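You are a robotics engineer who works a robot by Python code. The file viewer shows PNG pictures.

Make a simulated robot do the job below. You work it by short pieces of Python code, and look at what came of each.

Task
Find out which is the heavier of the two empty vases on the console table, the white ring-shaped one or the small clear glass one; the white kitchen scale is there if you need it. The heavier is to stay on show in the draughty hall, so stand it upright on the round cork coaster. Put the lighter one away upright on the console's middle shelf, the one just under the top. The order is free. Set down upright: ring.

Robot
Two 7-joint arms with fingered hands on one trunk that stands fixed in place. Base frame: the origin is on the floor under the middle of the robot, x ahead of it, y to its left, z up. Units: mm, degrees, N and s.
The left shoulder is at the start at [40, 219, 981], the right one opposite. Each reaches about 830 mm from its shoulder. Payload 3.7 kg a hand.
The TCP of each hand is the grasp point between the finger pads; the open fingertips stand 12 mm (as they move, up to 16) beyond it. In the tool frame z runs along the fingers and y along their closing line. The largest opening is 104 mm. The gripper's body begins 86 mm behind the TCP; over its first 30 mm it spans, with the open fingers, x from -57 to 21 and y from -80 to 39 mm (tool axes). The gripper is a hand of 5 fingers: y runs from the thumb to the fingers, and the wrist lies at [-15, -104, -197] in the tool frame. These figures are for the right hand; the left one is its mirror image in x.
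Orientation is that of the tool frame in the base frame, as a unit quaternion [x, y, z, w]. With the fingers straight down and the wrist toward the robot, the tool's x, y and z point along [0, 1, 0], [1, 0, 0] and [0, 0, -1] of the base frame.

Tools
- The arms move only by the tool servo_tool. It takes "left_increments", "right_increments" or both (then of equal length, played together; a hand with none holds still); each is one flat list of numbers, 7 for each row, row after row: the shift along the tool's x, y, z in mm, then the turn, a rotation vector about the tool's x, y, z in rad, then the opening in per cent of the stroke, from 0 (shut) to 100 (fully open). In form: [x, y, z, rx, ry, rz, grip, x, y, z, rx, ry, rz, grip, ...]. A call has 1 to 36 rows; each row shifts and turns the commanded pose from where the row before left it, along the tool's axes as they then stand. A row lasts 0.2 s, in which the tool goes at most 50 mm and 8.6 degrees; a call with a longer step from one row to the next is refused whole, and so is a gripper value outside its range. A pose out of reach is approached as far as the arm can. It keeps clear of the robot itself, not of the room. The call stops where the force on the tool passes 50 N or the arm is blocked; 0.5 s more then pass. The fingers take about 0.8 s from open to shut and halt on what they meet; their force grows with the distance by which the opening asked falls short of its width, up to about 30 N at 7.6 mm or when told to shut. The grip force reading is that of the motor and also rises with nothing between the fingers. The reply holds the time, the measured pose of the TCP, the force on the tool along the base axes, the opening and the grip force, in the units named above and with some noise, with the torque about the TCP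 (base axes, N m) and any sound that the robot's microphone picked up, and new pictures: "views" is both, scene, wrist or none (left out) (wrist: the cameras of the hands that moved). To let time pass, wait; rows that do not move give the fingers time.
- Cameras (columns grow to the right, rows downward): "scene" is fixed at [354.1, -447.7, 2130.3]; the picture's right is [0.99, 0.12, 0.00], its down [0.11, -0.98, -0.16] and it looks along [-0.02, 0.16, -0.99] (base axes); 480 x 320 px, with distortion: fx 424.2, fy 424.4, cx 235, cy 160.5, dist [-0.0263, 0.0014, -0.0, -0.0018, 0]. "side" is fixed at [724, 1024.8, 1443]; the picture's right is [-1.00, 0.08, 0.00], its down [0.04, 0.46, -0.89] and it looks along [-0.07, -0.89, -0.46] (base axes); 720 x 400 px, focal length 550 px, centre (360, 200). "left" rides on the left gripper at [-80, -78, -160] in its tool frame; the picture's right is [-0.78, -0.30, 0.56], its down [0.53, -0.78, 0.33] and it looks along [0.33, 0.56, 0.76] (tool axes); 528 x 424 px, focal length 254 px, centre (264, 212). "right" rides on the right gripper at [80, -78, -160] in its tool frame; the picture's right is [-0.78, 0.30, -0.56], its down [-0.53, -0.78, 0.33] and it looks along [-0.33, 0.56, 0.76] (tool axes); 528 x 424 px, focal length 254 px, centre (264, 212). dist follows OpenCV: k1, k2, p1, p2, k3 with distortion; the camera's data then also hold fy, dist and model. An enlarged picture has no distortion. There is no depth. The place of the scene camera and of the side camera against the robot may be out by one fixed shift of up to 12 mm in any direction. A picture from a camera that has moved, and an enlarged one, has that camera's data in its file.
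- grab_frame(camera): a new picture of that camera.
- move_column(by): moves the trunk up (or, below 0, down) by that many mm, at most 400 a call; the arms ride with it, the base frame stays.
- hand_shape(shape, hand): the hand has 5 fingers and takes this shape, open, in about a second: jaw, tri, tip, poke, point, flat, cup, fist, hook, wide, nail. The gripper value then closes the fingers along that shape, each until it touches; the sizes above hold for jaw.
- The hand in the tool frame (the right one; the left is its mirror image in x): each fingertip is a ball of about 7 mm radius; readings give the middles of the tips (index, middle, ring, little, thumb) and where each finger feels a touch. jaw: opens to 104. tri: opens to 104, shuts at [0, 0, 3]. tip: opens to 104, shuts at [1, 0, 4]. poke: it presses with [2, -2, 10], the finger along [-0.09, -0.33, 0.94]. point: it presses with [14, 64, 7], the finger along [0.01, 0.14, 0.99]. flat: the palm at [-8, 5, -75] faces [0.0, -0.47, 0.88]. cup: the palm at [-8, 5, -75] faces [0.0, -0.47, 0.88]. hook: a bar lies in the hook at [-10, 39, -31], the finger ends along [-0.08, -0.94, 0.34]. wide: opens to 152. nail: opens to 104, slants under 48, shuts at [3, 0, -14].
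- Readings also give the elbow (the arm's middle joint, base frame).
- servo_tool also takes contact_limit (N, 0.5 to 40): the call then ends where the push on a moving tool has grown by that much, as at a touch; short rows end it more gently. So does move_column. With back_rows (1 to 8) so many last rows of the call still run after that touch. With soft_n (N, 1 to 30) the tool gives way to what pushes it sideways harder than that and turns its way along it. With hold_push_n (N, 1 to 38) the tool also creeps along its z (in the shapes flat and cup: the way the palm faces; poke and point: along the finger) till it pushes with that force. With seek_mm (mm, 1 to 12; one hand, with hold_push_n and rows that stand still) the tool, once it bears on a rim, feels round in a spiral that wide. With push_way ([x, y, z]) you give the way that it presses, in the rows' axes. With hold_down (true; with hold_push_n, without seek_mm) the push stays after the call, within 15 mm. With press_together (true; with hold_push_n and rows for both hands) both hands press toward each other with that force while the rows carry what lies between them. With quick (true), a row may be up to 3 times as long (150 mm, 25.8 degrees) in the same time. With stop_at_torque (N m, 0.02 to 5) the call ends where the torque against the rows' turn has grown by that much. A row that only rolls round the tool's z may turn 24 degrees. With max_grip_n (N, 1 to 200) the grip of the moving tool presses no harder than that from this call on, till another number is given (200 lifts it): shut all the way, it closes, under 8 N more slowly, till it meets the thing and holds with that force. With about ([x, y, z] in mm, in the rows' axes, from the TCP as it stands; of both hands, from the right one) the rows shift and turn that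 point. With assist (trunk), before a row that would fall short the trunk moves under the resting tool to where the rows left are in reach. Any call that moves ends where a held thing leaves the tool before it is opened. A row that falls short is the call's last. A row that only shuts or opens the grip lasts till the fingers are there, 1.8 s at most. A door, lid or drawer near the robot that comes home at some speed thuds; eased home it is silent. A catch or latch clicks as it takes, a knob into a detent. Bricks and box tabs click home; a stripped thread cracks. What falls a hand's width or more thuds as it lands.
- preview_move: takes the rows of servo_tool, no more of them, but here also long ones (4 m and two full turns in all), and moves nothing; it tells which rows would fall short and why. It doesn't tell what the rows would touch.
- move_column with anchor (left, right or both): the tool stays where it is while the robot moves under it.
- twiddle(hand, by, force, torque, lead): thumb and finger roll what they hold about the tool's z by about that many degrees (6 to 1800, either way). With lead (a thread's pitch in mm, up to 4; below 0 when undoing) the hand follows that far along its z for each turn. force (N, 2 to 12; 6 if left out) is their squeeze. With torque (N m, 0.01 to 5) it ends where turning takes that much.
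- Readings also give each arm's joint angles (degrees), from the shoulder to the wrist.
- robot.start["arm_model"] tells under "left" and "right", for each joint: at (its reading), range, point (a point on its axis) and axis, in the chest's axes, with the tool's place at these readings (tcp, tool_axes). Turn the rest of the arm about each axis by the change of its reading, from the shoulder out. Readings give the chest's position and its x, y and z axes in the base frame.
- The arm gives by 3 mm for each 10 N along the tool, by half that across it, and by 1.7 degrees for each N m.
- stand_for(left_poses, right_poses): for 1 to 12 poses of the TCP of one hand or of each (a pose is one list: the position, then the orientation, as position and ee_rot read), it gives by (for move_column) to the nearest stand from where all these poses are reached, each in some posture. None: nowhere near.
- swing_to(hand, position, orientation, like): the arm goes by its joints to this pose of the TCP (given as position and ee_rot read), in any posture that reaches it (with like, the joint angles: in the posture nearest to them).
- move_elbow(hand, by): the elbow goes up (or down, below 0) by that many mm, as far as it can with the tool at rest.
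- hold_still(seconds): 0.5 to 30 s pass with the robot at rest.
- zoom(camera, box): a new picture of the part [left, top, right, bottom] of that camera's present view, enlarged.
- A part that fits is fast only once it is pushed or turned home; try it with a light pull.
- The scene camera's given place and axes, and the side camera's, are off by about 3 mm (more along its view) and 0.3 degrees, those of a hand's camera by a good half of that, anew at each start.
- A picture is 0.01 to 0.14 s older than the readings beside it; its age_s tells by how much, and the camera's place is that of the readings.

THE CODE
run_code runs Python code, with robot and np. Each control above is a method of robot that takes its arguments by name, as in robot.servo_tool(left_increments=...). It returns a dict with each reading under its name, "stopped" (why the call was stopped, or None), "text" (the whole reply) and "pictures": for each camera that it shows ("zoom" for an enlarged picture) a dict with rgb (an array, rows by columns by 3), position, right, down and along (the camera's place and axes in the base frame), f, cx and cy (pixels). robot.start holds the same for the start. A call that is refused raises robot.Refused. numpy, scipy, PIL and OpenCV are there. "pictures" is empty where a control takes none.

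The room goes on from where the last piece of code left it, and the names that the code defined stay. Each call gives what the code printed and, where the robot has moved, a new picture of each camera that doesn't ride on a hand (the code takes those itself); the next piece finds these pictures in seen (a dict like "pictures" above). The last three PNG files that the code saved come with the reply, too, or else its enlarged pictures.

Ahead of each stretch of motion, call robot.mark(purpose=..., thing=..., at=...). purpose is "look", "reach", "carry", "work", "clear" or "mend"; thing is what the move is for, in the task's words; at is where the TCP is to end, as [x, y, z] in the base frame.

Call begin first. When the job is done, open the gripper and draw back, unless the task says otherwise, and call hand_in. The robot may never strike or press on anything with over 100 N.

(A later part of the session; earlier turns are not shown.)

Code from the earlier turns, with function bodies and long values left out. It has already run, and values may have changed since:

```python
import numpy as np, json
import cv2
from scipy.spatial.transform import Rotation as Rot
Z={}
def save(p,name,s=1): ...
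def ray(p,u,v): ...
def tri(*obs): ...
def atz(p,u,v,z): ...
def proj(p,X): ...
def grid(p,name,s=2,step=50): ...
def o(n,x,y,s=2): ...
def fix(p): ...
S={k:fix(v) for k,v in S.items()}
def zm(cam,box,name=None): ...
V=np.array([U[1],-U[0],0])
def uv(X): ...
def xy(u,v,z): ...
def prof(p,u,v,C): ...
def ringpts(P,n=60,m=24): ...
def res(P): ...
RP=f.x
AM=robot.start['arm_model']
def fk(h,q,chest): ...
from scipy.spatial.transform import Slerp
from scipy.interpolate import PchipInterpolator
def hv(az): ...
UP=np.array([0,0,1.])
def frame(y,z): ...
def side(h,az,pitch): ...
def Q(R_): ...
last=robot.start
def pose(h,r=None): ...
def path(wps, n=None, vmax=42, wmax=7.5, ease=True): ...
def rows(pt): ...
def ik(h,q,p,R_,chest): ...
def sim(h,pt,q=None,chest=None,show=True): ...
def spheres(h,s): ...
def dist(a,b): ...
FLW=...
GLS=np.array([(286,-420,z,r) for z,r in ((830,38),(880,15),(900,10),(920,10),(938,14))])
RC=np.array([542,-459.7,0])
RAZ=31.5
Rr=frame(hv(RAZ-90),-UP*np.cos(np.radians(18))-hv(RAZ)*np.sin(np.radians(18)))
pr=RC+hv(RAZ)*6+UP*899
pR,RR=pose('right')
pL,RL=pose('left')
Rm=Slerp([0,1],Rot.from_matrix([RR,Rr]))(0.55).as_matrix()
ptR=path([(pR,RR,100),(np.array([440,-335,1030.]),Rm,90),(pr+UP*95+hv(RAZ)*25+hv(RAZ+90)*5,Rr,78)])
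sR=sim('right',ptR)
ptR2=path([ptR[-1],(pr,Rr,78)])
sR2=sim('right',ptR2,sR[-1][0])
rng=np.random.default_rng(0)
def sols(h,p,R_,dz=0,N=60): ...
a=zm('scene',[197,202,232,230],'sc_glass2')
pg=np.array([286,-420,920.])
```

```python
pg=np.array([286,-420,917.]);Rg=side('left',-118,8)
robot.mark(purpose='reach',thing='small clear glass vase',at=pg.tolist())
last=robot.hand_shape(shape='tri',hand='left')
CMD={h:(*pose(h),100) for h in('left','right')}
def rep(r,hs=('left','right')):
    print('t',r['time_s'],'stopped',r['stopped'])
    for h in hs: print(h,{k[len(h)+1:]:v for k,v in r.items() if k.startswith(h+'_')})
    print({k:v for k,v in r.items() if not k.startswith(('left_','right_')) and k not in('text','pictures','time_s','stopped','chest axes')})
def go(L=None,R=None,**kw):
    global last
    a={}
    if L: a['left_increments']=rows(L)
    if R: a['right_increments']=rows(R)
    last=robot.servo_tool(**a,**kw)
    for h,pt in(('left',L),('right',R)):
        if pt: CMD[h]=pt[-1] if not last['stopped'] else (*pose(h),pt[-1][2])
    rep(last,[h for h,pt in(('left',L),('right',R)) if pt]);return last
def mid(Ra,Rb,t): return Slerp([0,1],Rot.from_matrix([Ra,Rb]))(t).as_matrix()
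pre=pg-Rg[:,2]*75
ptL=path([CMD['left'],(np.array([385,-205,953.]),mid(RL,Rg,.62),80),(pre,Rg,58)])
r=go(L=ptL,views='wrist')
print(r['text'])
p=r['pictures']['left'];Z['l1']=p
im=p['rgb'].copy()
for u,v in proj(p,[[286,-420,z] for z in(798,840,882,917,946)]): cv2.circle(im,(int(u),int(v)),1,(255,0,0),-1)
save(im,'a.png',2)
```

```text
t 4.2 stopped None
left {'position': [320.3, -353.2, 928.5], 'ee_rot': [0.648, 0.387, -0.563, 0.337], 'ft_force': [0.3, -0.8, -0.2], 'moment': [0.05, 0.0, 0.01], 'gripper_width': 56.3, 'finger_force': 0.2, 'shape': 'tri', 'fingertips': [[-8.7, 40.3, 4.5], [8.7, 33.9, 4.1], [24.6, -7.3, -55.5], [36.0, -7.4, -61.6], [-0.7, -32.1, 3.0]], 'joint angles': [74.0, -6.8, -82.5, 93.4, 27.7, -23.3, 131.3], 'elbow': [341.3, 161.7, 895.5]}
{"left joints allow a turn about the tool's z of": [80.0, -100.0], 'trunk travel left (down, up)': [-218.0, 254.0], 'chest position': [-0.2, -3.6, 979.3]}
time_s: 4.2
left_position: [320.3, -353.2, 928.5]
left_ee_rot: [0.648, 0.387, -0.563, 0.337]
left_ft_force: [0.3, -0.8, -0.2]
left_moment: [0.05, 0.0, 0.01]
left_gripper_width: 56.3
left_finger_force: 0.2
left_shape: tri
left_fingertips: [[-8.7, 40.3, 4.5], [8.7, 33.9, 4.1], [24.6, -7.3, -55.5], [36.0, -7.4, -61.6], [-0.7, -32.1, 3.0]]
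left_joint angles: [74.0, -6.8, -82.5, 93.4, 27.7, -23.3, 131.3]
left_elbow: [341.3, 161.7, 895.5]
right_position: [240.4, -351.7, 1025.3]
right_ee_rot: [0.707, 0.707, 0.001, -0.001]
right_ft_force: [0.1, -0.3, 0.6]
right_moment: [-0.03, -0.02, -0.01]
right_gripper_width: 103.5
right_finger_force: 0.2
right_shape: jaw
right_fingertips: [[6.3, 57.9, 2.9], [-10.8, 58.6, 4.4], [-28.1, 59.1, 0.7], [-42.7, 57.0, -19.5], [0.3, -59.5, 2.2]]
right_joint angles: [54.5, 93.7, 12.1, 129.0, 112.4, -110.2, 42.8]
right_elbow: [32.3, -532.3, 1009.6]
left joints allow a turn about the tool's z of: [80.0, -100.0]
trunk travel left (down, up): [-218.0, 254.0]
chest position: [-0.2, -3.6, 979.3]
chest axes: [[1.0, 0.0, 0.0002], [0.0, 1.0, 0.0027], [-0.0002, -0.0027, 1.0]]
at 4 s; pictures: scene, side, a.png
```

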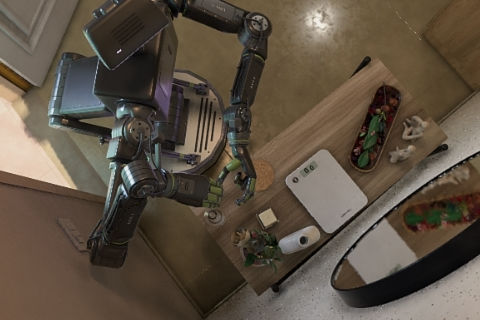

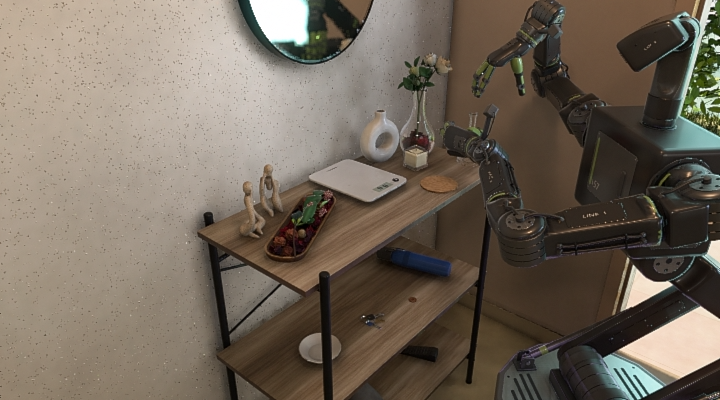

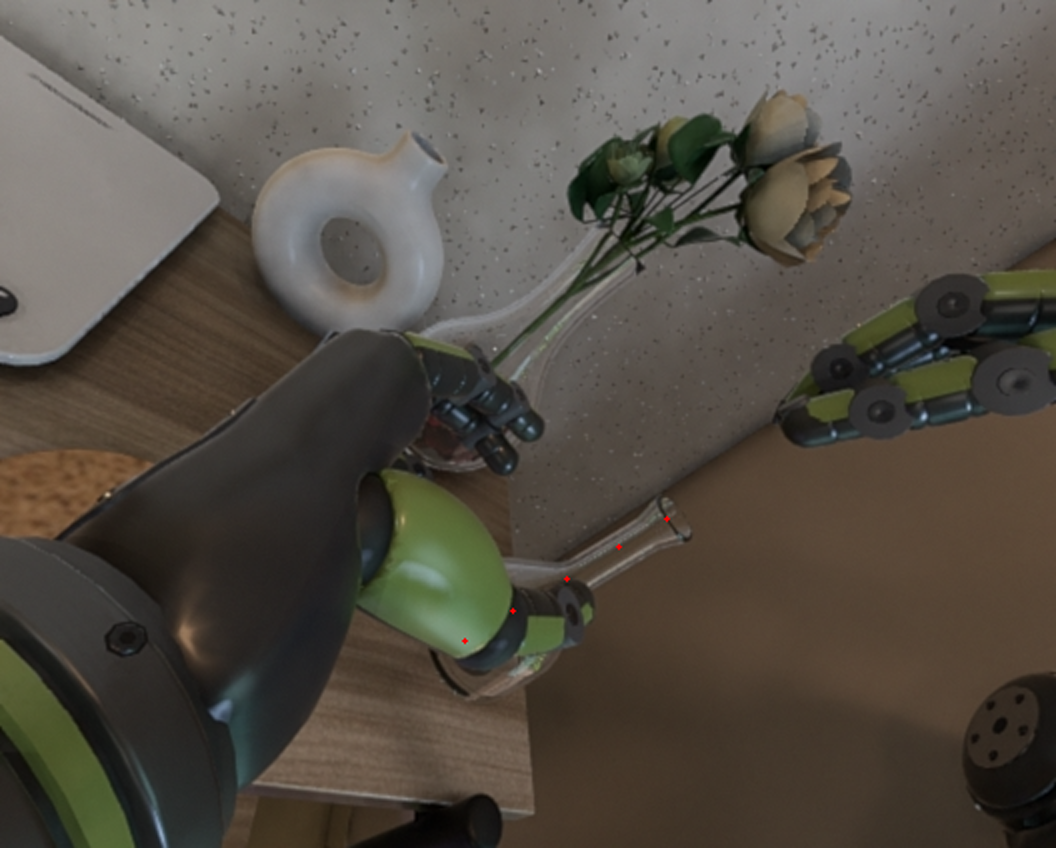

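```python
a=zm('left',[265,230,365,310],'l_neck');grid(a,'a.png')
b=zm('side',[440,95,510,145],'sd_neck');grid(b,'b.png')
c=zm('left',[110,55,260,175],'l_ring')
im=c['rgb'].copy()
for u,v in proj(c,ringpts(RP,36,12)): cv2.circle(im,(int(u),int(v)),1,(255,0,0),-1)
for u,v in proj(c,[[541.6,-460.3,948]]): cv2.circle(im,(int(u),int(v)),2,(0,255,0),-1)
save(im,'c.png',2)
```

```text
at 4 s; pictures: a.png, b.png, c.png
```

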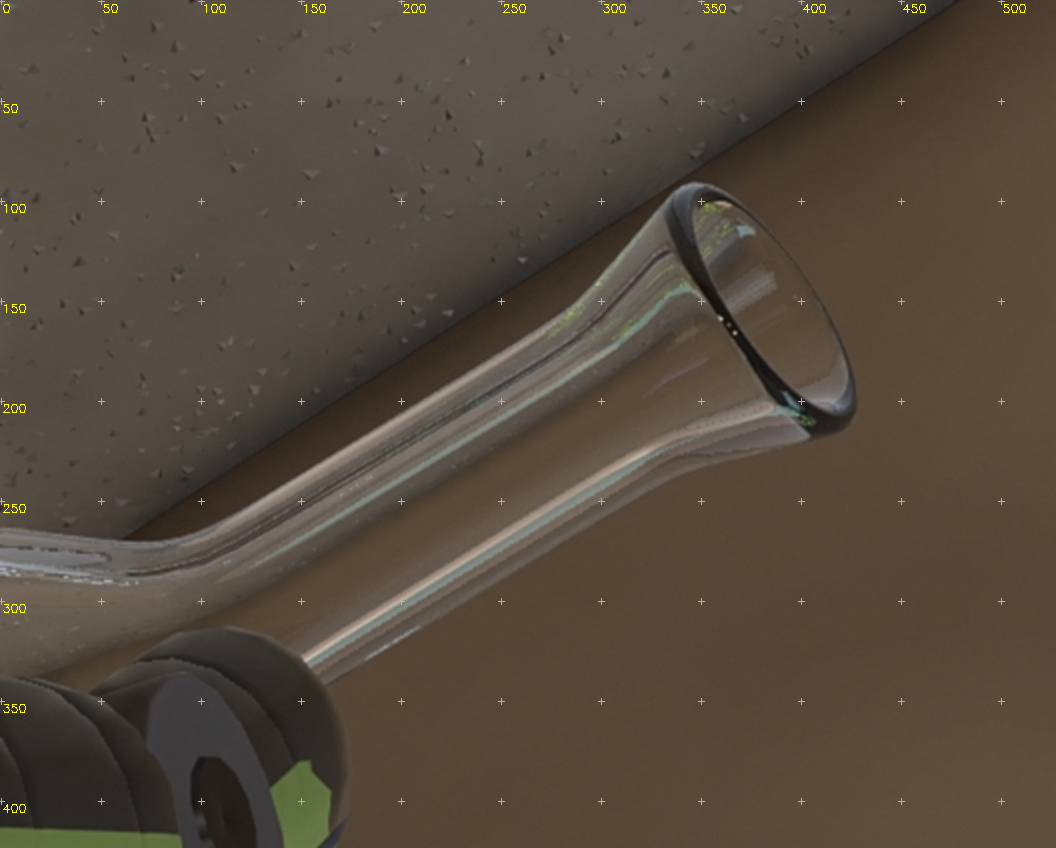

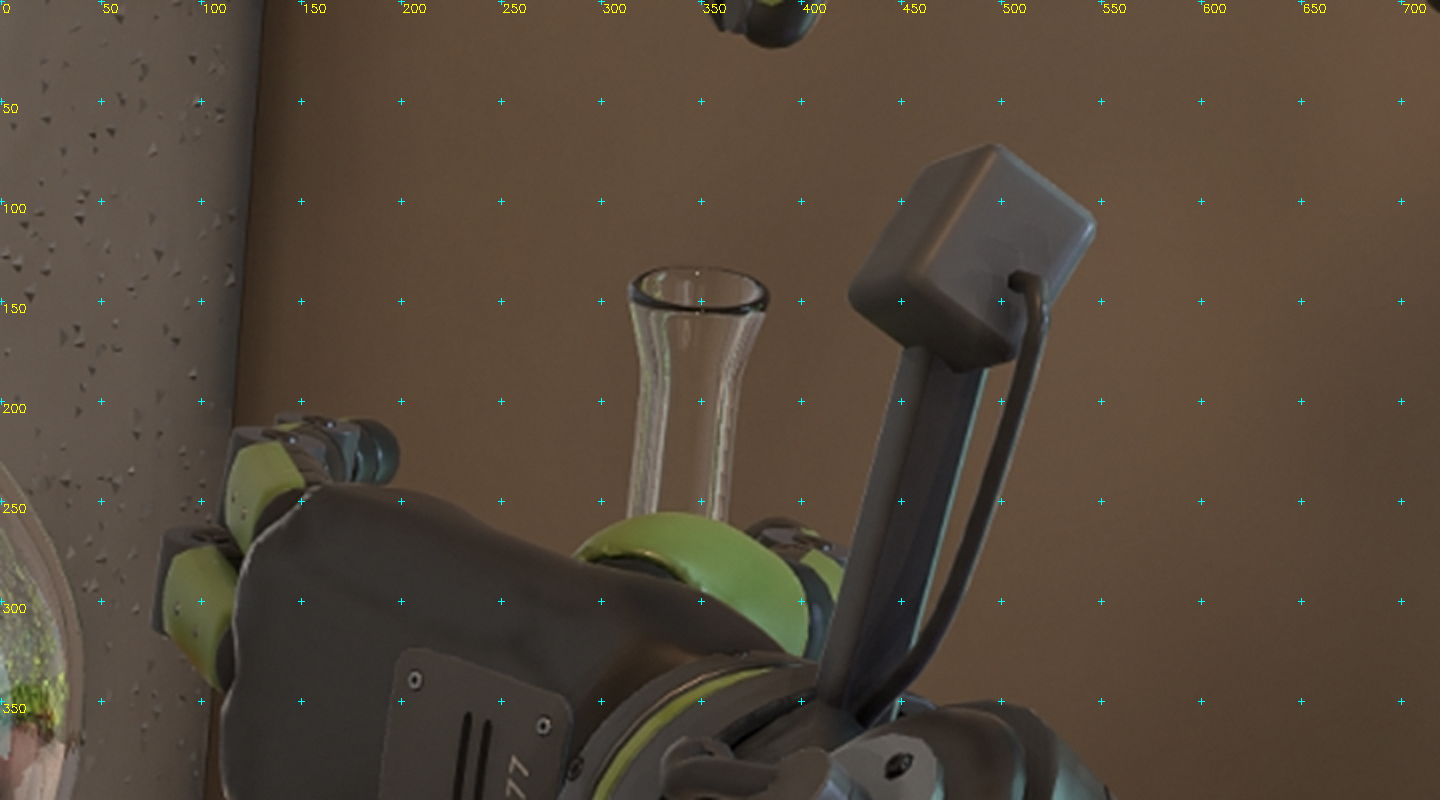

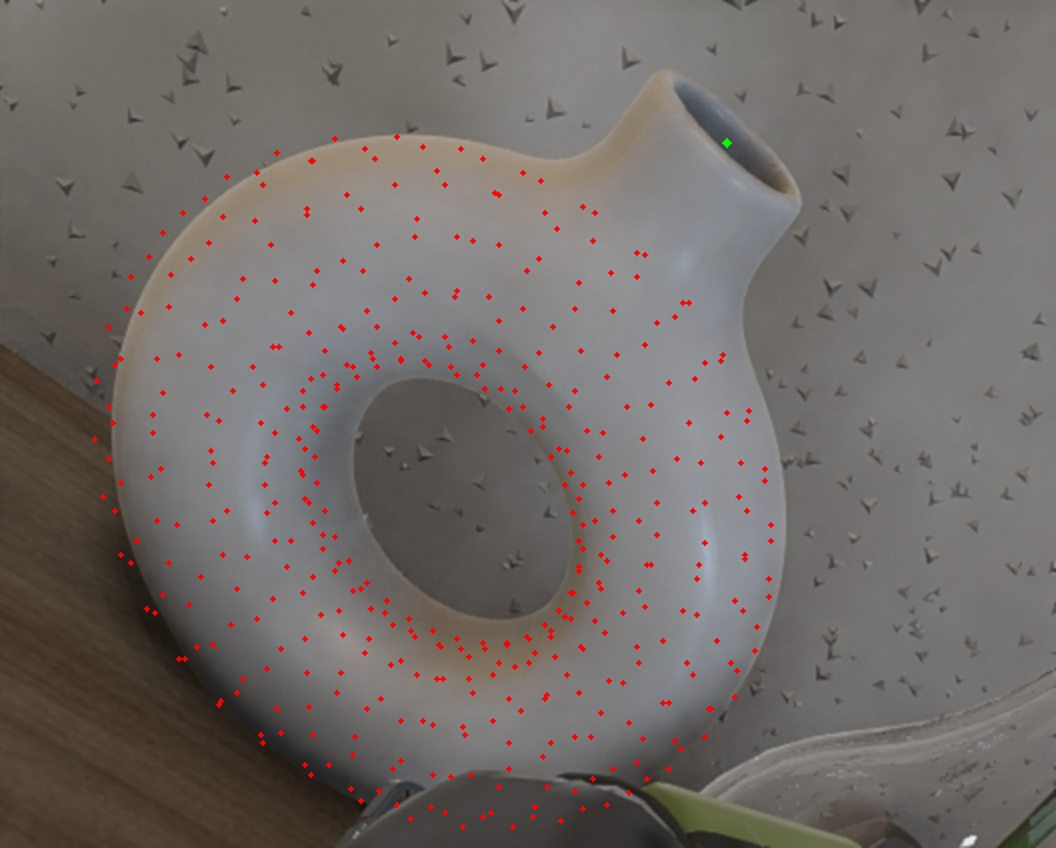

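```python
gt=tri(o('l_neck',763,305),o('sd_neck',699,289),o('sc_glass2',438,296),o('r_lip',545,405));print(gt)
print(tri(o('l_neck',763,305),o('r_lip',545,405)))
Gc=gt[0]
assert np.linalg.norm(Gc[:2]-[286,-420])<4
pg=np.array([Gc[0],Gc[1],917.])-Rg[:,2]*2
robot.mark(purpose='reach',thing='small clear glass vase',at=pg.tolist())
pt=path([CMD['left'],(pg,Rg,45)],vmax=30)
pt=pt+[pt[-1]]*6
r=go(L=pt,views='wrist',contact_limit=6) if False else go(L=pt,views='wrist')
print(r['text'])
p=r['pictures']['left']
im=p['rgb'].copy()
for u,v in proj(p,[[Gc[0],Gc[1],z] for z in(882,917,Gc[2])]): cv2.circle(im,(int(u),int(v)),1,(255,0,0),-1)
save(im,'a.png',2)
save(zm('scene',[190,185,260,232]),'b.png',2)
```

```text
(array([ 285.3, -420.1,  948.1]), [1.6, 0.9, 1.5, 0.9])
(array([ 284.1, -419.7,  949.3]), [0.4, 0.4])
t 7.2 stopped None
left {'position': [285.0, -417.7, 919.5], 'ee_rot': [0.647, 0.387, -0.563, 0.338], 'ft_force': [-0.5, 0.3, 0.0], 'mean force': [0.13, -0.07, -0.19], 'moment': [0.03, -0.02, 0.0], 'gripper_width': 45.4, 'finger_force': 0.0, 'shape': 'tri', 'fingertips': [[-8.2, 29.8, 4.1], [9.4, 30.7, 4.2], [24.6, -7.3, -55.5], [36.0, -7.4, -61.6], [0.5, -30.5, 3.0]], 'joint angles': [71.6, -18.9, -84.3, 83.9, 19.0, -24.8, 136.7], 'elbow': [318.0, 96.8, 887.5]}
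{"left joints allow a turn about the tool's z of": [30.0, -50.0], 'trunk travel left (down, up)': [-218.0, 254.0], 'chest position': [0.4, -2.9, 981.6]}
time_s: 7.2
left_position: [285.0, -417.7, 919.5]
left_ee_rot: [0.647, 0.387, -0.563, 0.338]
left_ft_force: [-0.5, 0.3, 0.0]
left_mean force: [0.13, -0.07, -0.19]
left_moment: [0.03, -0.02, 0.0]
left_gripper_width: 45.4
left_finger_force: 0.0
left_shape: tri
left_fingertips: [[-8.2, 29.8, 4.1], [9.4, 30.7, 4.2], [24.6, -7.3, -55.5], [36.0, -7.4, -61.6], [0.5, -30.5, 3.0]]
left_joint angles: [71.6, -18.9, -84.3, 83.9, 19.0, -24.8, 136.7]
left_elbow: [318.0, 96.8, 887.5]
right_position: [240.6, -351.9, 1025.0]
right_ee_rot: [0.707, 0.707, 0.001, -0.001]
right_ft_force: [-0.7, 0.4, 0.2]
right_mean force: [-0.12, -0.07, 0.02]
right_moment: [-0.02, -0.03, -0.01]
right_gripper_width: 103.5
right_finger_force: 0.1
right_shape: jaw
right_fingertips: [[6.3, 57.9, 2.9], [-10.8, 58.6, 4.4], [-28.1, 59.1, 0.7], [-42.7, 57.0, -19.5], [0.3, -59.5, 2.2]]
right_joint angles: [56.5, 92.8, 10.4, 129.3, 112.0, -110.9, 43.2]
right_elbow: [33.4, -536.1, 1005.8]
left joints allow a turn about the tool's z of: [30.0, -50.0]
trunk travel left (down, up): [-218.0, 254.0]
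chest position: [0.4, -2.9, 981.6]
chest axes: [[1.0, 0.0, 0.0], [0.0, 1.0, 0.0031], [0.0, -0.0031, 1.0]]
at 7 s; pictures: scene, side, a.png, b.png
```

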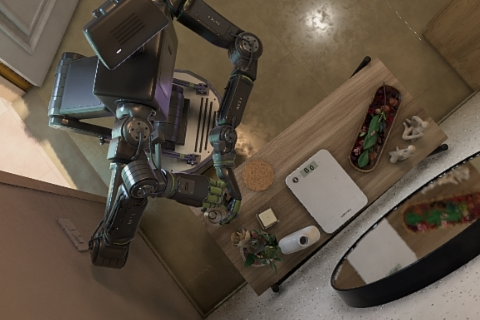

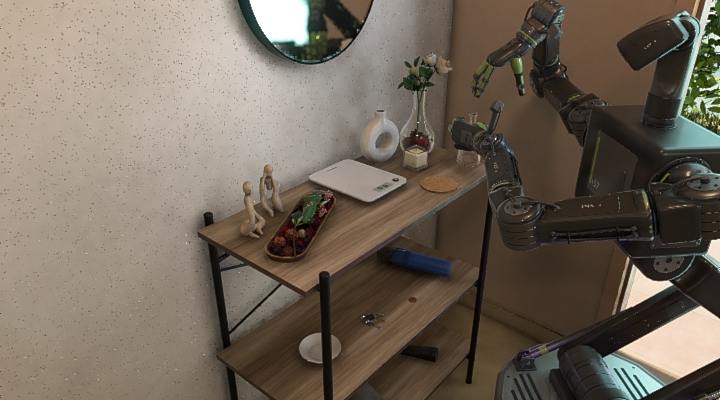

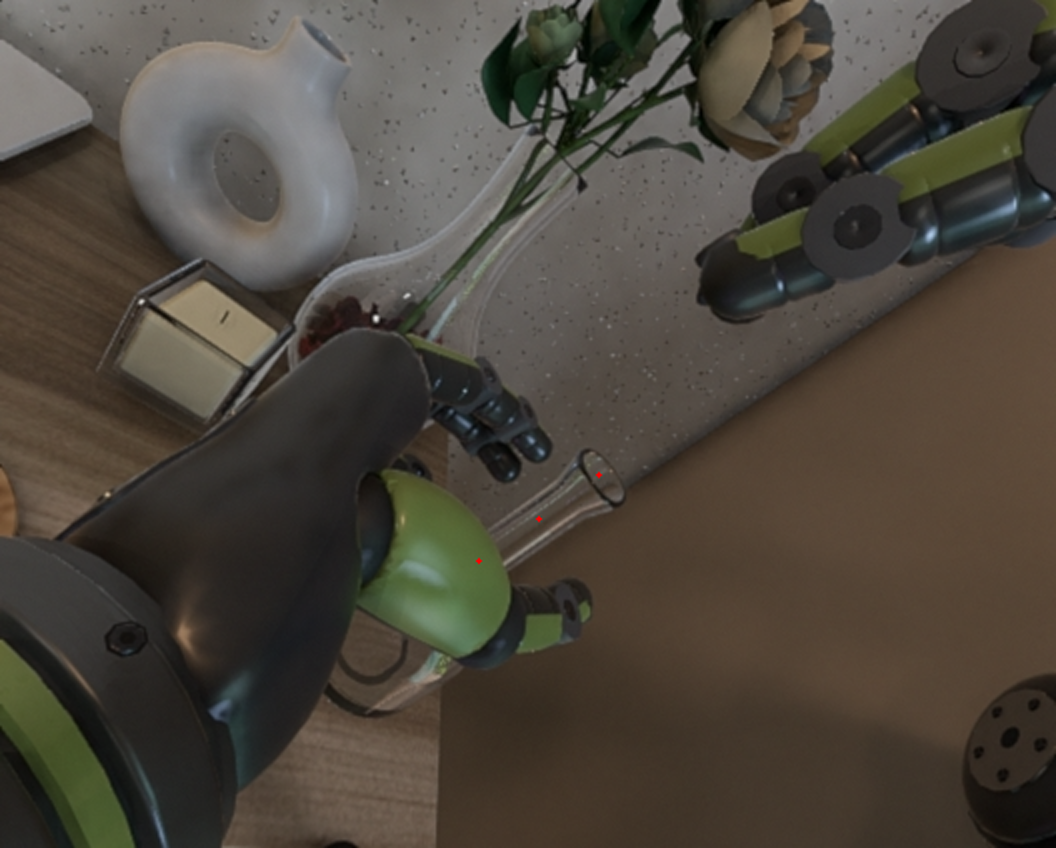

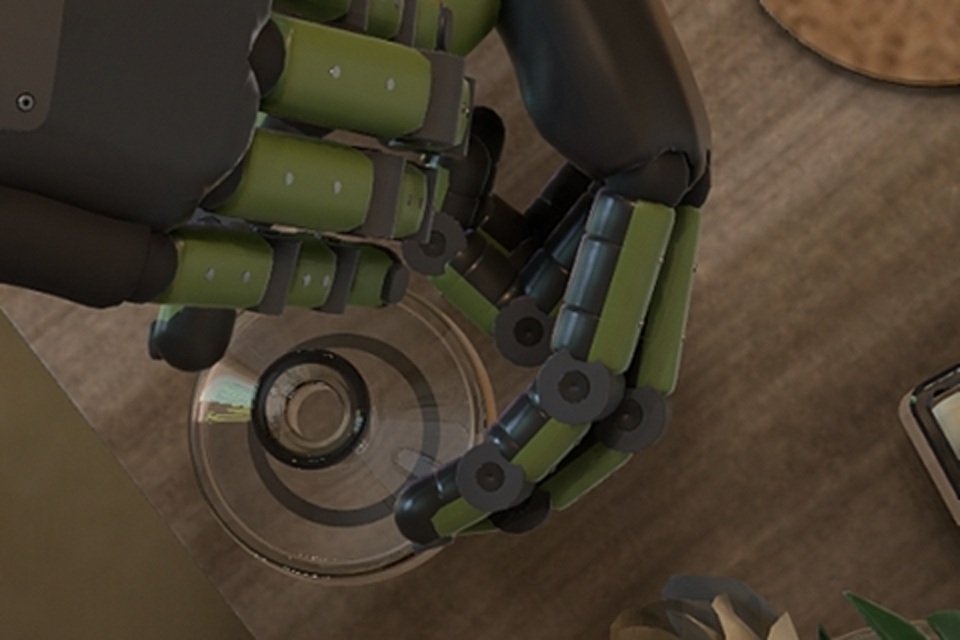

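```python
c=CMD['left']
r=go(L=[c,(c[0],c[1],0)],max_grip_n=16)
print(r['text'][:900])
save(zm('left',[220,190,340,300]),'a.png',2)
```

```text
t 8.9 stopped None
left {'position': [285.3, -417.8, 919.5], 'ee_rot': [0.647, 0.387, -0.563, 0.338], 'ft_force': [-0.6, -0.5, 0.6], 'mean force': [0.02, 0.0, -0.02], 'moment': [-0.03, -0.03, 0.02], 'gripper_width': 12.4, 'finger_force': 15.9, 'shape': 'tri', 'fingertips': [[-8.2, 12.1, 4.7], [8.5, 12.1, 4.1], [25.0, -7.2, -56.4], [37.3, -8.2, -63.2], [-0.4, -13.6, 3.4]], 'touch': [[-7.6, 6.8, 2.0], [8.9, 8.6, 4.7], None, None, [-0.2, -9.3, 2.7]], 'joint angles': [71.6, -18.9, -84.3, 83.8, 19.0, -24.8, 136.7], 'elbow': [318.0, 96.8, 887.5]}
{"left joints allow a turn about the tool's z of": [30.0, -50.0], 'trunk travel left (down, up)': [-218.0, 254.0], 'chest position': [0.5, -3.0, 981.6]}
time_s: 8.9
left_position: [285.3, -417.8, 919.5]
left_ee_rot: [0.647, 0.387, -0.563, 0.338]
left_ft_force: [-0.6, -0.5, 0.6]
left_mean force: [0.02, 0.0, -0.02]
left_moment: [-0.03, -0.03, 0.02]
left_gripper_width: 12.4
left_finger_force: 15.9
left_shape: tri
left_fingertips: [[-8.2, 12.1, 4.7], [8.5, 12.1, 4.1], [25.0, -7.2, -56.4], [37.3, -8.2, -63.2], [-0.4, -13.6, 3.4]]
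left_touch: [[-7.6, 6.8, 2.0], [8.9, 8.6, 4.7], -, -, [-0.2, -9.3, 2.7]]
left_joint angles: [71.6, -18.9, -84.3, 83.8, 19.0, -24.8, 136.7]
left_elbow: [318.0, 96.8, 887.5]
right_position: [240.6, -352.0, 1024.9]
right_ee_rot: [0.707, 0.707, 0.001, -0.001]
right_ft_force: [-0.3, 0.0, -0.1]
right_mean force: [0.02, -0.43, -0.05]
right_moment: [-0.05, 0.0, -0.03]
right_gripper_width: 103.5
right_finger_force: 0.0
right_shape: jaw
right_fingertips: [[6.3, 57.9, 2.9], [-10.8, 58.6, 4.4], [-28.1, 59.1, 0.7], [-42.7, 57.0,
at 9 s; pictures: scene, side, a.png
```

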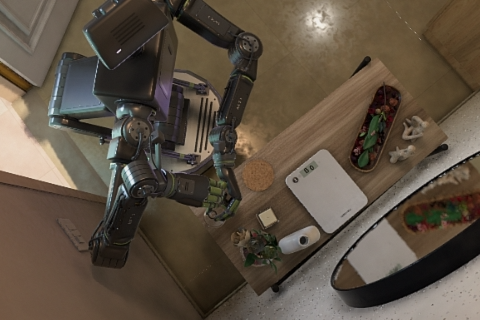

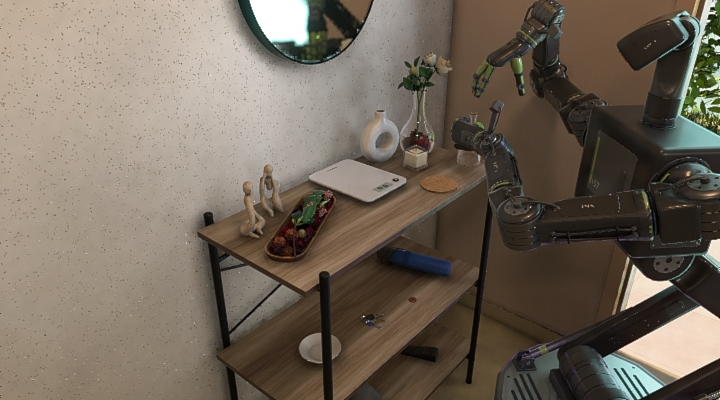

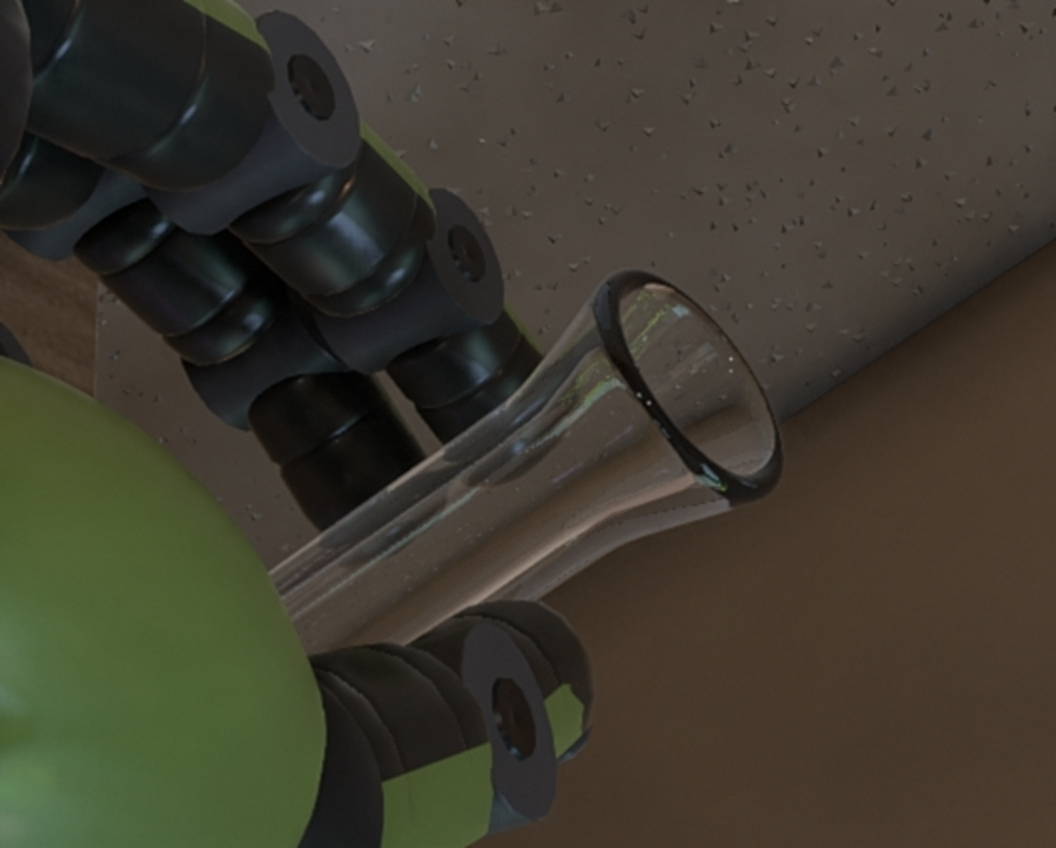

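```python
c=CMD['left']
GZ=919.5-798   # TCP height over the glass vase's foot
hold=xy(400,-70,950);Rh=side('left',-88,8)
pt=path([c,(c[0]+np.array([0,0,12.]),Rg,0),(c[0]+np.array([8,20,32.]),Rg,0),(np.array([345,-290,952.]),mid(Rg,Rh,.25),0),(hold,Rh,0)],vmax=34)
sL=sim('left',pt,show=False);print(len(pt),[round(dist(spheres('left',s),spheres('right',sR[0]))) for s in sL],sL[-1][0],sL[-1][1][3])
print(robot.preview_move(left_increments=rows(pt))['text'])
robot.mark(purpose='carry',thing='small clear glass vase',at=hold.tolist())
r=go(L=pt+[pt[-1]]*8,views='wrist')
print(r['right_mean force'])
save(r['pictures']['left'],'a.png',2)
save(zm('side',[400,110,580,260]),'b.png',1.5)
```

```text
15 [62, 47, 45, 50, 53, 67, 89, 116, 144, 173, 203, 233, 264, 286, 297] [ 64.6  40.  -66.4 130.5  21.3 -41.2 139.5] [273.9 407.8 879.3]
every row is in reach
left fingertips at the last pose, as now bent (base frame): [[443.0, -66.0, 959.0], [443.0, -64.0, 941.0], [421.0, -2.0, 934.0], [420.0, 5.0, 923.0], [417.0, -65.0, 950.0]]
t 13.4 stopped None
left {'position': [431.3, -62.9, 950.5], 'ee_rot': [0.525, 0.543, -0.454, 0.472], 'ft_force': [-0.9, -0.1, -2.1], 'mean force': [-0.08, 0.11, -1.4], 'moment': [0.02, -0.02, 0.0], 'gripper_width': 11.2, 'finger_force': 16.2, 'shape': 'tri', 'fingertips': [[-8.6, 10.7, 3.6], [8.5, 12.1, 4.1], [24.5, -4.5, -65.0], [37.1, -6.1, -70.1], [-0.4, -13.6, 3.4]], 'touch': [[-7.3, 7.3, 1.7], [8.6, 8.0, 3.1], None, None, [0.8, -9.2, 3.1]], 'joint angles': [70.6, 41.9, -72.6, 130.5, 18.0, -39.3, 146.7], 'elbow': [277.2, 418.1, 904.1]}
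{"left joints allow a turn about the tool's z of": [360.0, -150.0], 'trunk travel left (down, up)': [-218.0, 254.0], 'chest position': [-0.8, -2.1, 980.9]}
[-0.13, -0.12, -0.04]
at 13 s; pictures: scene, side, a.png, b.png
```

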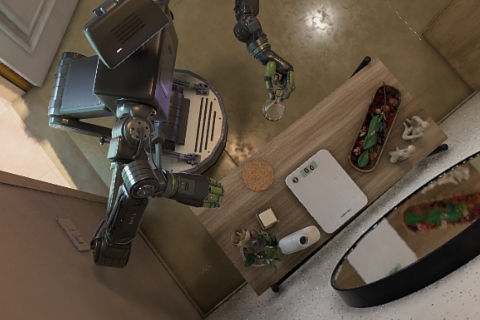

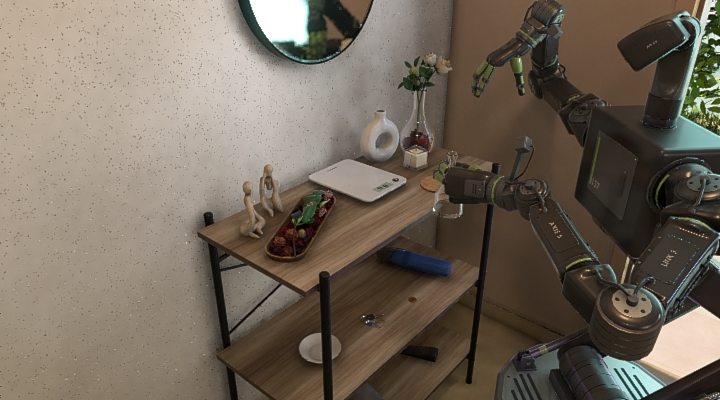

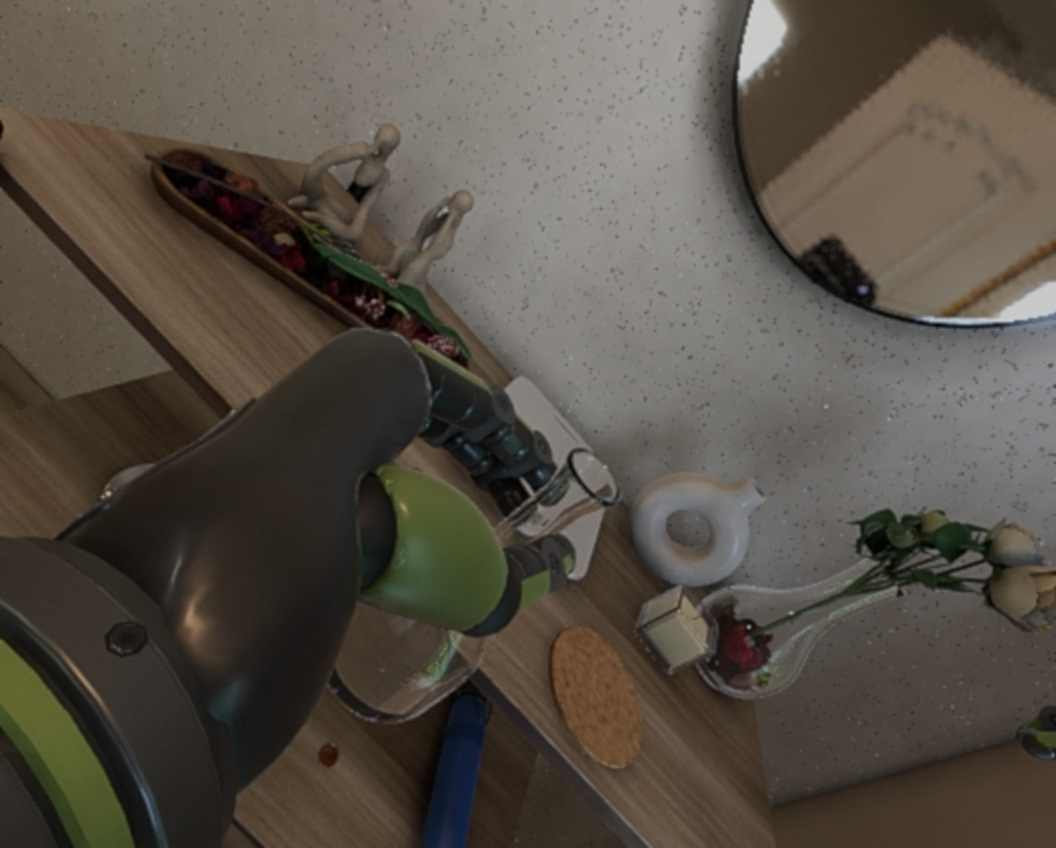

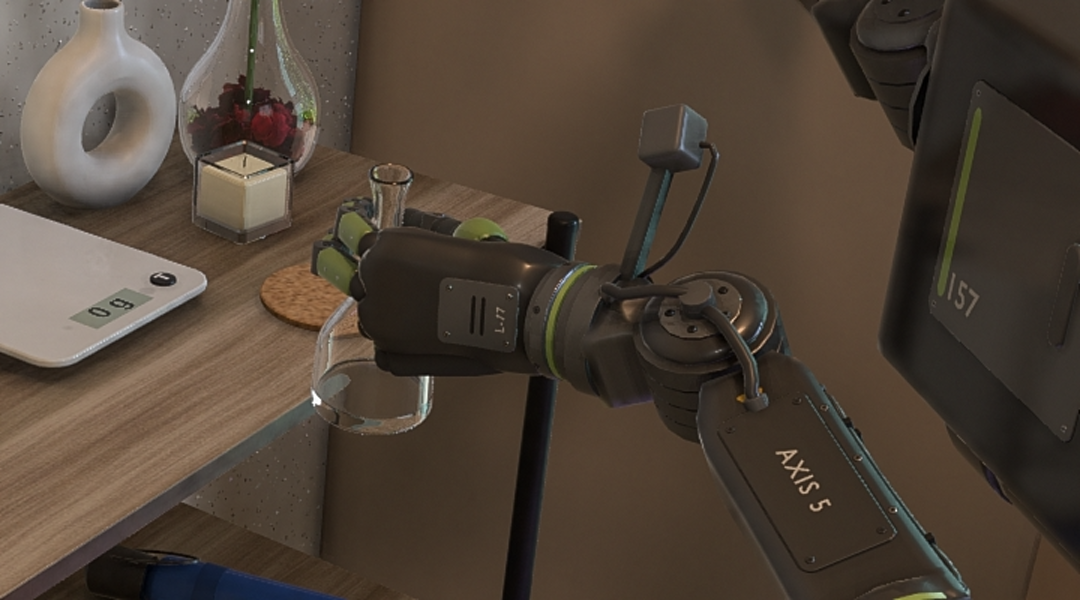

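```python
ln=np.radians(22)
Rr=frame(hv(RAZ-90),-UP*np.cos(ln)-hv(RAZ)*np.sin(ln))
NK=np.array([541.3,-460.2,936.5])
pr=NK-Rr[:,2]*3
c=CMD['right']
via=(np.array([425,-325,1035.]),mid(c[1],Rr,.5),80)
preR=(pr+UP*62+hv(RAZ)*16,Rr,62)
ptR=path([c,via,preR])
sR=sim('right',ptR+path([preR,(pr,Rr,62)])[1:])
print([round(dist(spheres('right',s),FLW)) for s in sR])
print([round(dist(spheres('right',s),spheres('left',sL[-1]))) for s in sR])
print('max v',[round(max(uv(x[:3])[1]+x[3] for x in spheres('right',s))) for s in sR])
for s in sols('right',pr,Rr,0)[::5]:
    sp=spheres('right',s)[:14];print(s[1][3].round(),s[0].round(),round(dist(sp,FLW)))
print(robot.preview_move(right_increments=rows(ptR))['text'])
```

```text
0 tcp [ 241. -352. 1025.] el [  51. -537.  998.] wr [ 136. -368. 1222.] q [  55.   89.   14.  129.  111. -114.   44.] err 0
1 tcp [ 262. -345. 1028.] el [  -1. -526. 1054.] wr [ 159. -351. 1226.] q [ 43. 104.  14. 128. 112. -99.  42.] err 0
2 tcp [ 304. -334. 1032.] el [  -9. -495. 1132.] wr [ 206. -322. 1232.] q [ 25. 118.  19. 125. 111. -85.  46.] err 0
3 tcp [ 344. -328. 1034.] el [  14. -464. 1184.] wr [ 251. -299. 1236.] q [ 12. 128.  23. 120. 111. -79.  51.] err 0
4 tcp [ 381. -326. 1035.] el [  48. -434. 1216.] wr [ 297. -280. 1237.] q [  2. 136.  25. 114. 110. -77.  56.] err 0
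5 tcp [ 415. -325. 1035.] el [  87. -411. 1231.] wr [ 341. -264. 1237.] q [ -7. 141.  29. 107. 108. -79.  60.] err 0
6 tcp [ 447. -329. 1034.] el [ 130. -399. 1228.] wr [ 384. -253. 1235.] q [-17. 143.  34.  98. 105. -85.  64.] err 0
7 tcp [ 477. -345. 1030.] el [ 168. -393. 1214.] wr [ 427. -256. 1229.] q [-26. 144.  39.  90. 100. -90.  65.] err 0
8 tcp [ 505. -373. 1022.] el [ 202. -390. 1195.] wr [ 469. -271. 1219.] q [-34. 145.  43.  80.  94. -95.  64.] err 0
9 tcp [ 531. -408. 1013.] el [ 234. -387. 1169.] wr [ 511. -297. 1206.] q [-43. 145.  48.  68.  88. -99.  61.] err 0
10 tcp [ 548. -437. 1005.] el [ 257. -384. 1144.] wr [ 539. -319. 1195.] q [ -51.  146.   55.   58.   80. -102.   58.] err 0
11 tcp [ 556. -451. 1001.] el [ 270. -382. 1128.] wr [ 552. -331. 1190.] q [ -56.  146.   61.   53.   74. -104.   55.] err 0
12 tcp [ 553. -453.  989.] el [ 264. -384. 1134.] wr [ 550. -332. 1178.] q [ -53.  146.   54.   56.   79. -101.   58.] err 0
13 tcp [ 548. -456.  965.] el [ 256. -389. 1141.] wr [ 544. -336. 1153.] q [-51. 145.  45.  61.  85. -96.  62.] err 0
14 tcp [ 544. -458.  948.] el [ 252. -391. 1144.] wr [ 541. -338. 1136.] q [-49. 145.  41.  64.  87. -93.  65.] err 0
15 tcp [ 542. -460.  939.] el [ 251. -392. 1145.] wr [ 539. -339. 1128.] q [-49. 145.  39.  66.  88. -91.  66.] err 0
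[54, 46, 40, 45, 45, 48, 54, 50, 49, 45, 52, 43, 44, 40, 37, 35]
[297, 286, 271, 264, 251, 233, 225, 230, 249, 280, 292, 292, 290, 284, 277, 274]
max v [88, 98, 119, 141, 164, 185, 206, 235, 270, 314, 345, 361, 360, 359, 358, 358]
[ 274. -427. 1035.] [ 102.   44.  -82.   66.   46. -115.   56.] -11
[ 274. -427. 1035.] [ 102.   44.  -82.   66.   46. -115.   56.] -11
[ 274. -427. 1035.] [ 102.   44.  -82.   66.   46. -115.   56.] -12
[ 274. -427. 1036.] [ 102.   44.  -82.   66.   47. -115.   56.] -12
[ 329. -139. 1084.] [ 110.  -18.   97.   66.   46.   64. -172.] 107
[ 253. -407. 1124.] [-54. 141.  50.  66.  80. -97.  66.] 18
[ 251. -394. 1142.] [-50. 144.  40.  66.  87. -92.  66.] 32
[ 250. -389. 1148.] [-48. 145.  37.  66.  89. -90.  66.] 37
[ 250. -388. 1149.] [-48. 146.  36.  66.  90. -90.  66.] 38
[ 250. -386. 1151.] [-48. 146.  35.  66.  91. -89.  66.] 40
[ 250. -383. 1155.] [-47. 147.  33.  66.  92. -88.  66.] 43
every row is in reach
right fingertips at the last pose, as now bent (base frame): [[590.0, -497.0, 998.0], [577.0, -506.0, 1004.0], [564.0, -514.0, 1014.0], [558.0, -516.0, 1037.0], [524.0, -400.0, 1001.0]]
at 13 s; pictures: scene, side
```

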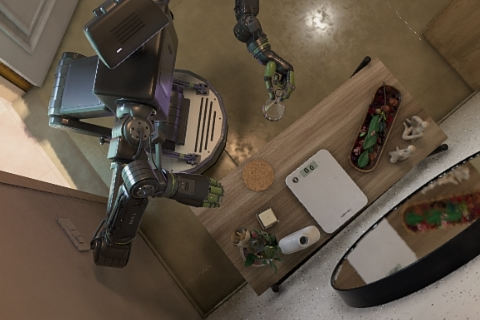

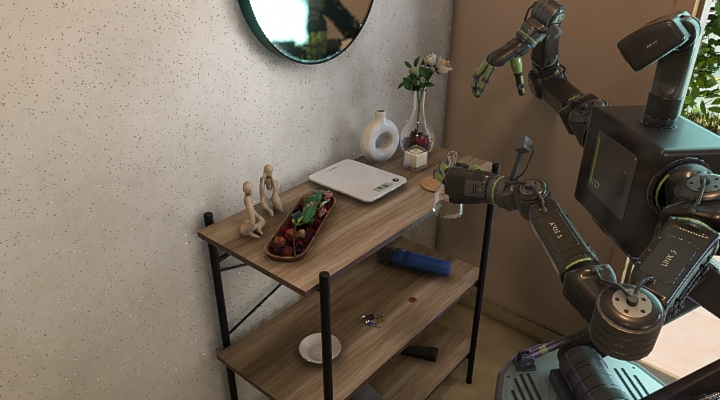

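```python
robot.mark(purpose='reach',thing='white ring-shaped vase',at=pr.tolist())
last=robot.hand_shape(shape='tri',hand='right')
r=go(R=ptR[:7])
s2=sim('right',ptR[6:]+path([preR,(pr,Rr,62)])[1:],show=False)
cl=[round(dist(spheres('right',s),FLW)) for s in s2];print(cl,s2[-1][1][3])
if r['right_elbow'][2]>1170 and min(cl)>22 and not r['stopped']:
    r=go(R=ptR[6:],views='wrist')
    p=r['pictures']['right'];im=p['rgb'].copy()
    for u,v in proj(p,[[541.3,-460.2,z] for z in(936.5,948)]): cv2.circle(im,(int(u),int(v)),1,(255,0,0),-1)
    save(im,'a.png',2)
    save(zm('side',[330,10,520,190]),'b.png',1.5)
```

```text
t 16.5 stopped None
right {'position': [448.6, -327.6, 1034.5], 'ee_rot': [0.875, 0.471, -0.109, 0.033], 'ft_force': [0.6, 0.0, 0.0], 'moment': [-0.01, -0.01, 0.02], 'gripper_width': 81.1, 'finger_force': 0.0, 'shape': 'tri', 'fingertips': [[7.8, 47.0, 4.3], [-8.7, 47.1, 4.6], [-25.2, -6.4, -54.8], [-37.5, -7.4, -61.1], [0.1, -47.6, 2.9]], 'joint angles': [-17.2, 142.9, 36.1, 98.4, 103.9, -86.2, 64.1], 'elbow': [133.2, -402.7, 1229.3]}
{"right joints allow a turn about the tool's z of": [40.0, -130.0], 'trunk travel left (down, up)': [-218.0, 254.0], 'chest position': [1.2, 0.2, 980.4]}
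[54, 50, 49, 45, 52, 45, 46, 40, 37, 36] [ 250.4 -390.3 1146.6]
t 18.0 stopped None
right {'position': [556.4, -450.1, 1003.4], 'ee_rot': [0.944, 0.266, -0.185, 0.053], 'ft_force': [-0.3, 0.1, -0.2], 'moment': [0.0, 0.02, -0.02], 'gripper_width': 66.6, 'finger_force': 0.1, 'shape': 'tri', 'fingertips': [[8.2, 38.5, 3.6], [-8.4, 39.5, 3.6], [-25.2, -6.4, -54.8], [-35.3, -8.5, -62.0], [-0.1, -39.6, 3.8]], 'joint angles': [-54.1, 146.7, 57.8, 53.0, 76.4, -103.0, 55.8], 'elbow': [268.6, -379.3, 1133.6]}
{"right joints allow a turn about the tool's z of": [0.0, -80.0], 'trunk travel left (down, up)': [-218.0, 254.0], 'chest position': [2.4, -0.2, 981.2]}
at 18 s; pictures: scene, side, a.png, b.png
```

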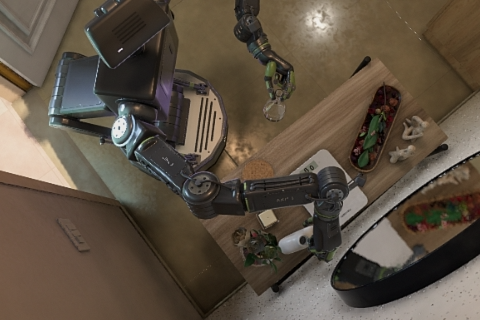

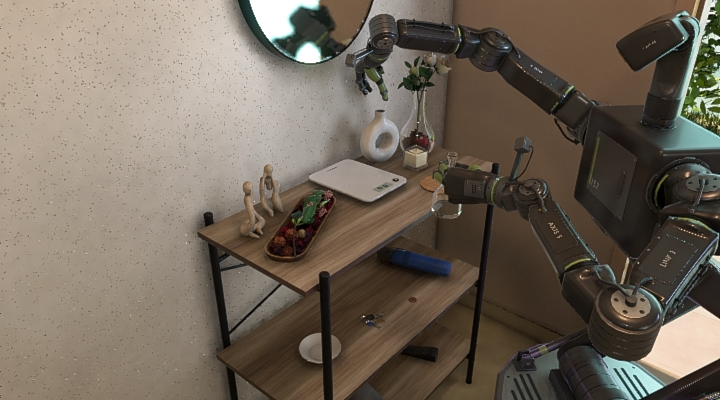

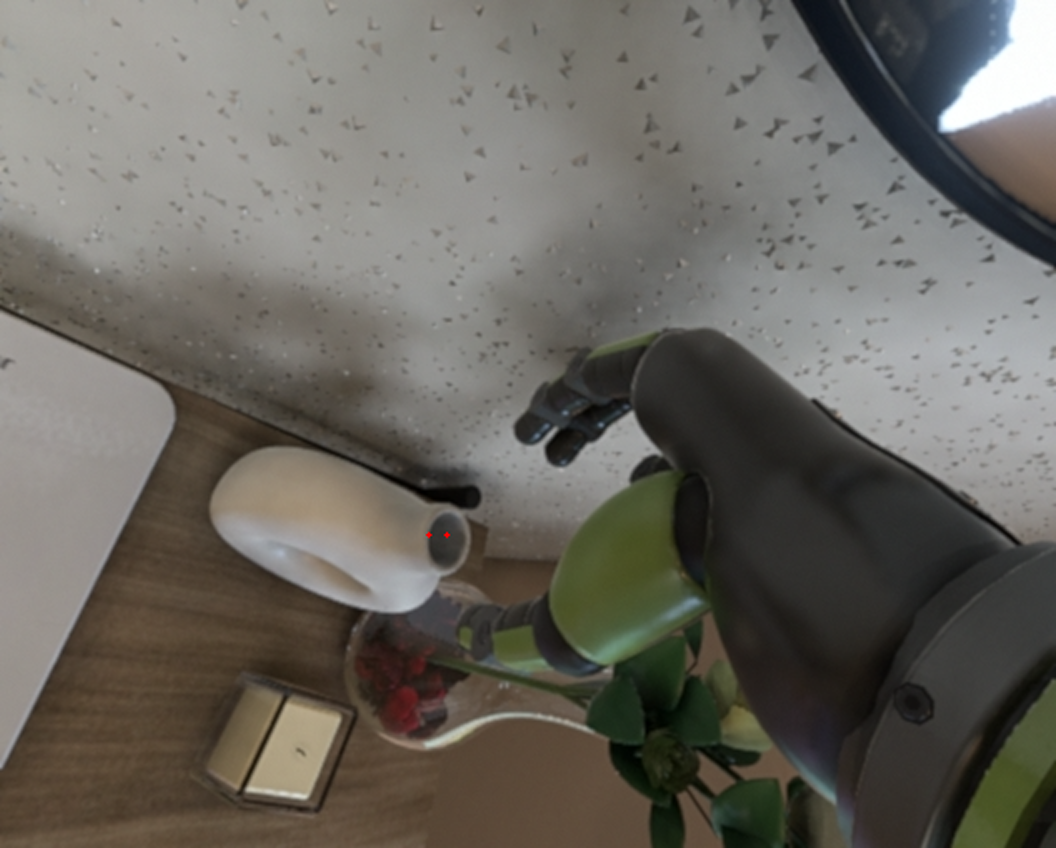

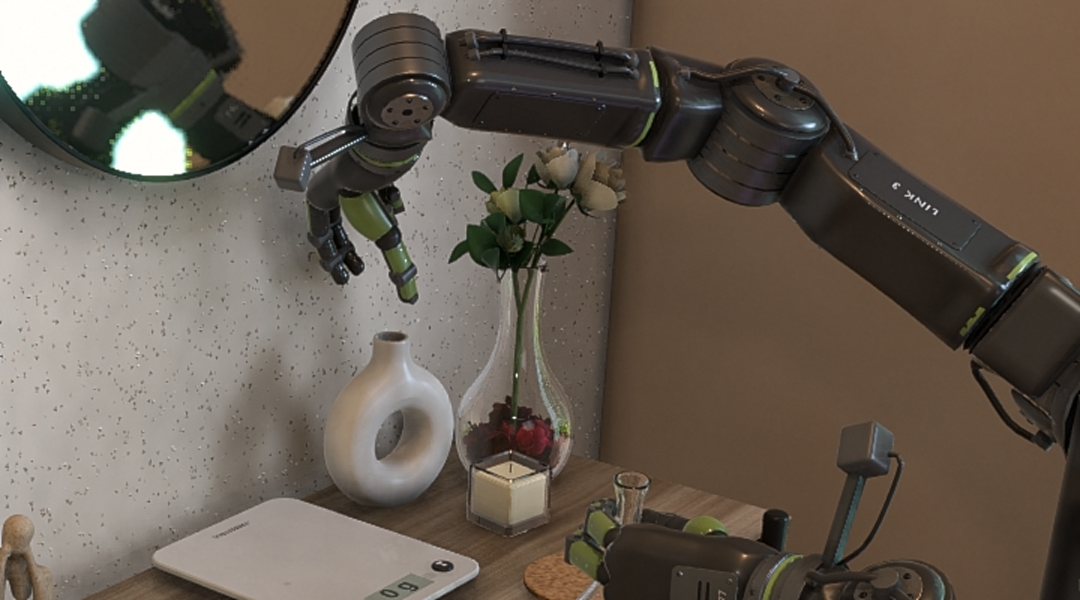

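```python
Z['r2']=r['pictures']['right']
t1=tri(o('r2',448.5,541),o('l_ring',733,136));t2=tri(o('r2',448.5,541),o('l_ring',733,136),o('r_all',905,428),o('sc_ring',1108-720,285,1.5),o('sd_ring',320,98,1.5));print(t1,t2)
top=(t1[0]+t2[0])/2
assert np.linalg.norm(top-[541.3,-460.2,948])<4
NK=top-UP*12;pr=NK-Rr[:,2]*3
off=pose('right')[0]-CMD['right'][0];print('offset',off)
robot.mark(purpose='reach',thing='white ring-shaped vase',at=pr.tolist())
pt=path([CMD['right'],(pr-off*.5,Rr,52)],vmax=26)
r=go(R=pt+[pt[-1]]*6,views='wrist')
print(r['left_mean force'])
save(zm('right',[190,190,340,340]),'a.png',2)
save(zm('side',[345,75,425,165]),'b.png',1.5)
```

```text
(array([ 539.5, -458. ,  950.4]), [0.2, 0.2]) (array([ 540.7, -459.6,  949.1]), [1.9, 0.8, 0.4, 0.7, 1.9])
offset [0.5 1.2 2.1]
t 21.1 stopped None
right {'position': [540.8, -457.1, 941.2], 'ee_rot': [0.944, 0.267, -0.184, 0.054], 'ft_force': [0.8, -0.4, 0.6], 'mean force': [-0.1, 0.01, 0.08], 'moment': [-0.02, -0.02, 0.0], 'gripper_width': 53.7, 'finger_force': 0.1, 'shape': 'tri', 'fingertips': [[8.8, 34.3, 4.4], [-9.4, 33.4, 4.2], [-25.2, -6.4, -54.8], [-37.4, -8.5, -61.6], [-0.9, -35.5, 3.0]], 'joint angles': [-55.3, 139.3, 55.7, 67.2, 75.4, -100.3, 65.5], 'elbow': [252.5, -413.6, 1115.0]}
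{"right joints allow a turn about the tool's z of": [20.0, -100.0], 'trunk travel left (down, up)': [-218.0, 254.0], 'chest position': [2.2, -0.3, 981.2]}
[-0.08, 0.03, -1.49]
at 21 s; pictures: scene, side, a.png, b.png
```

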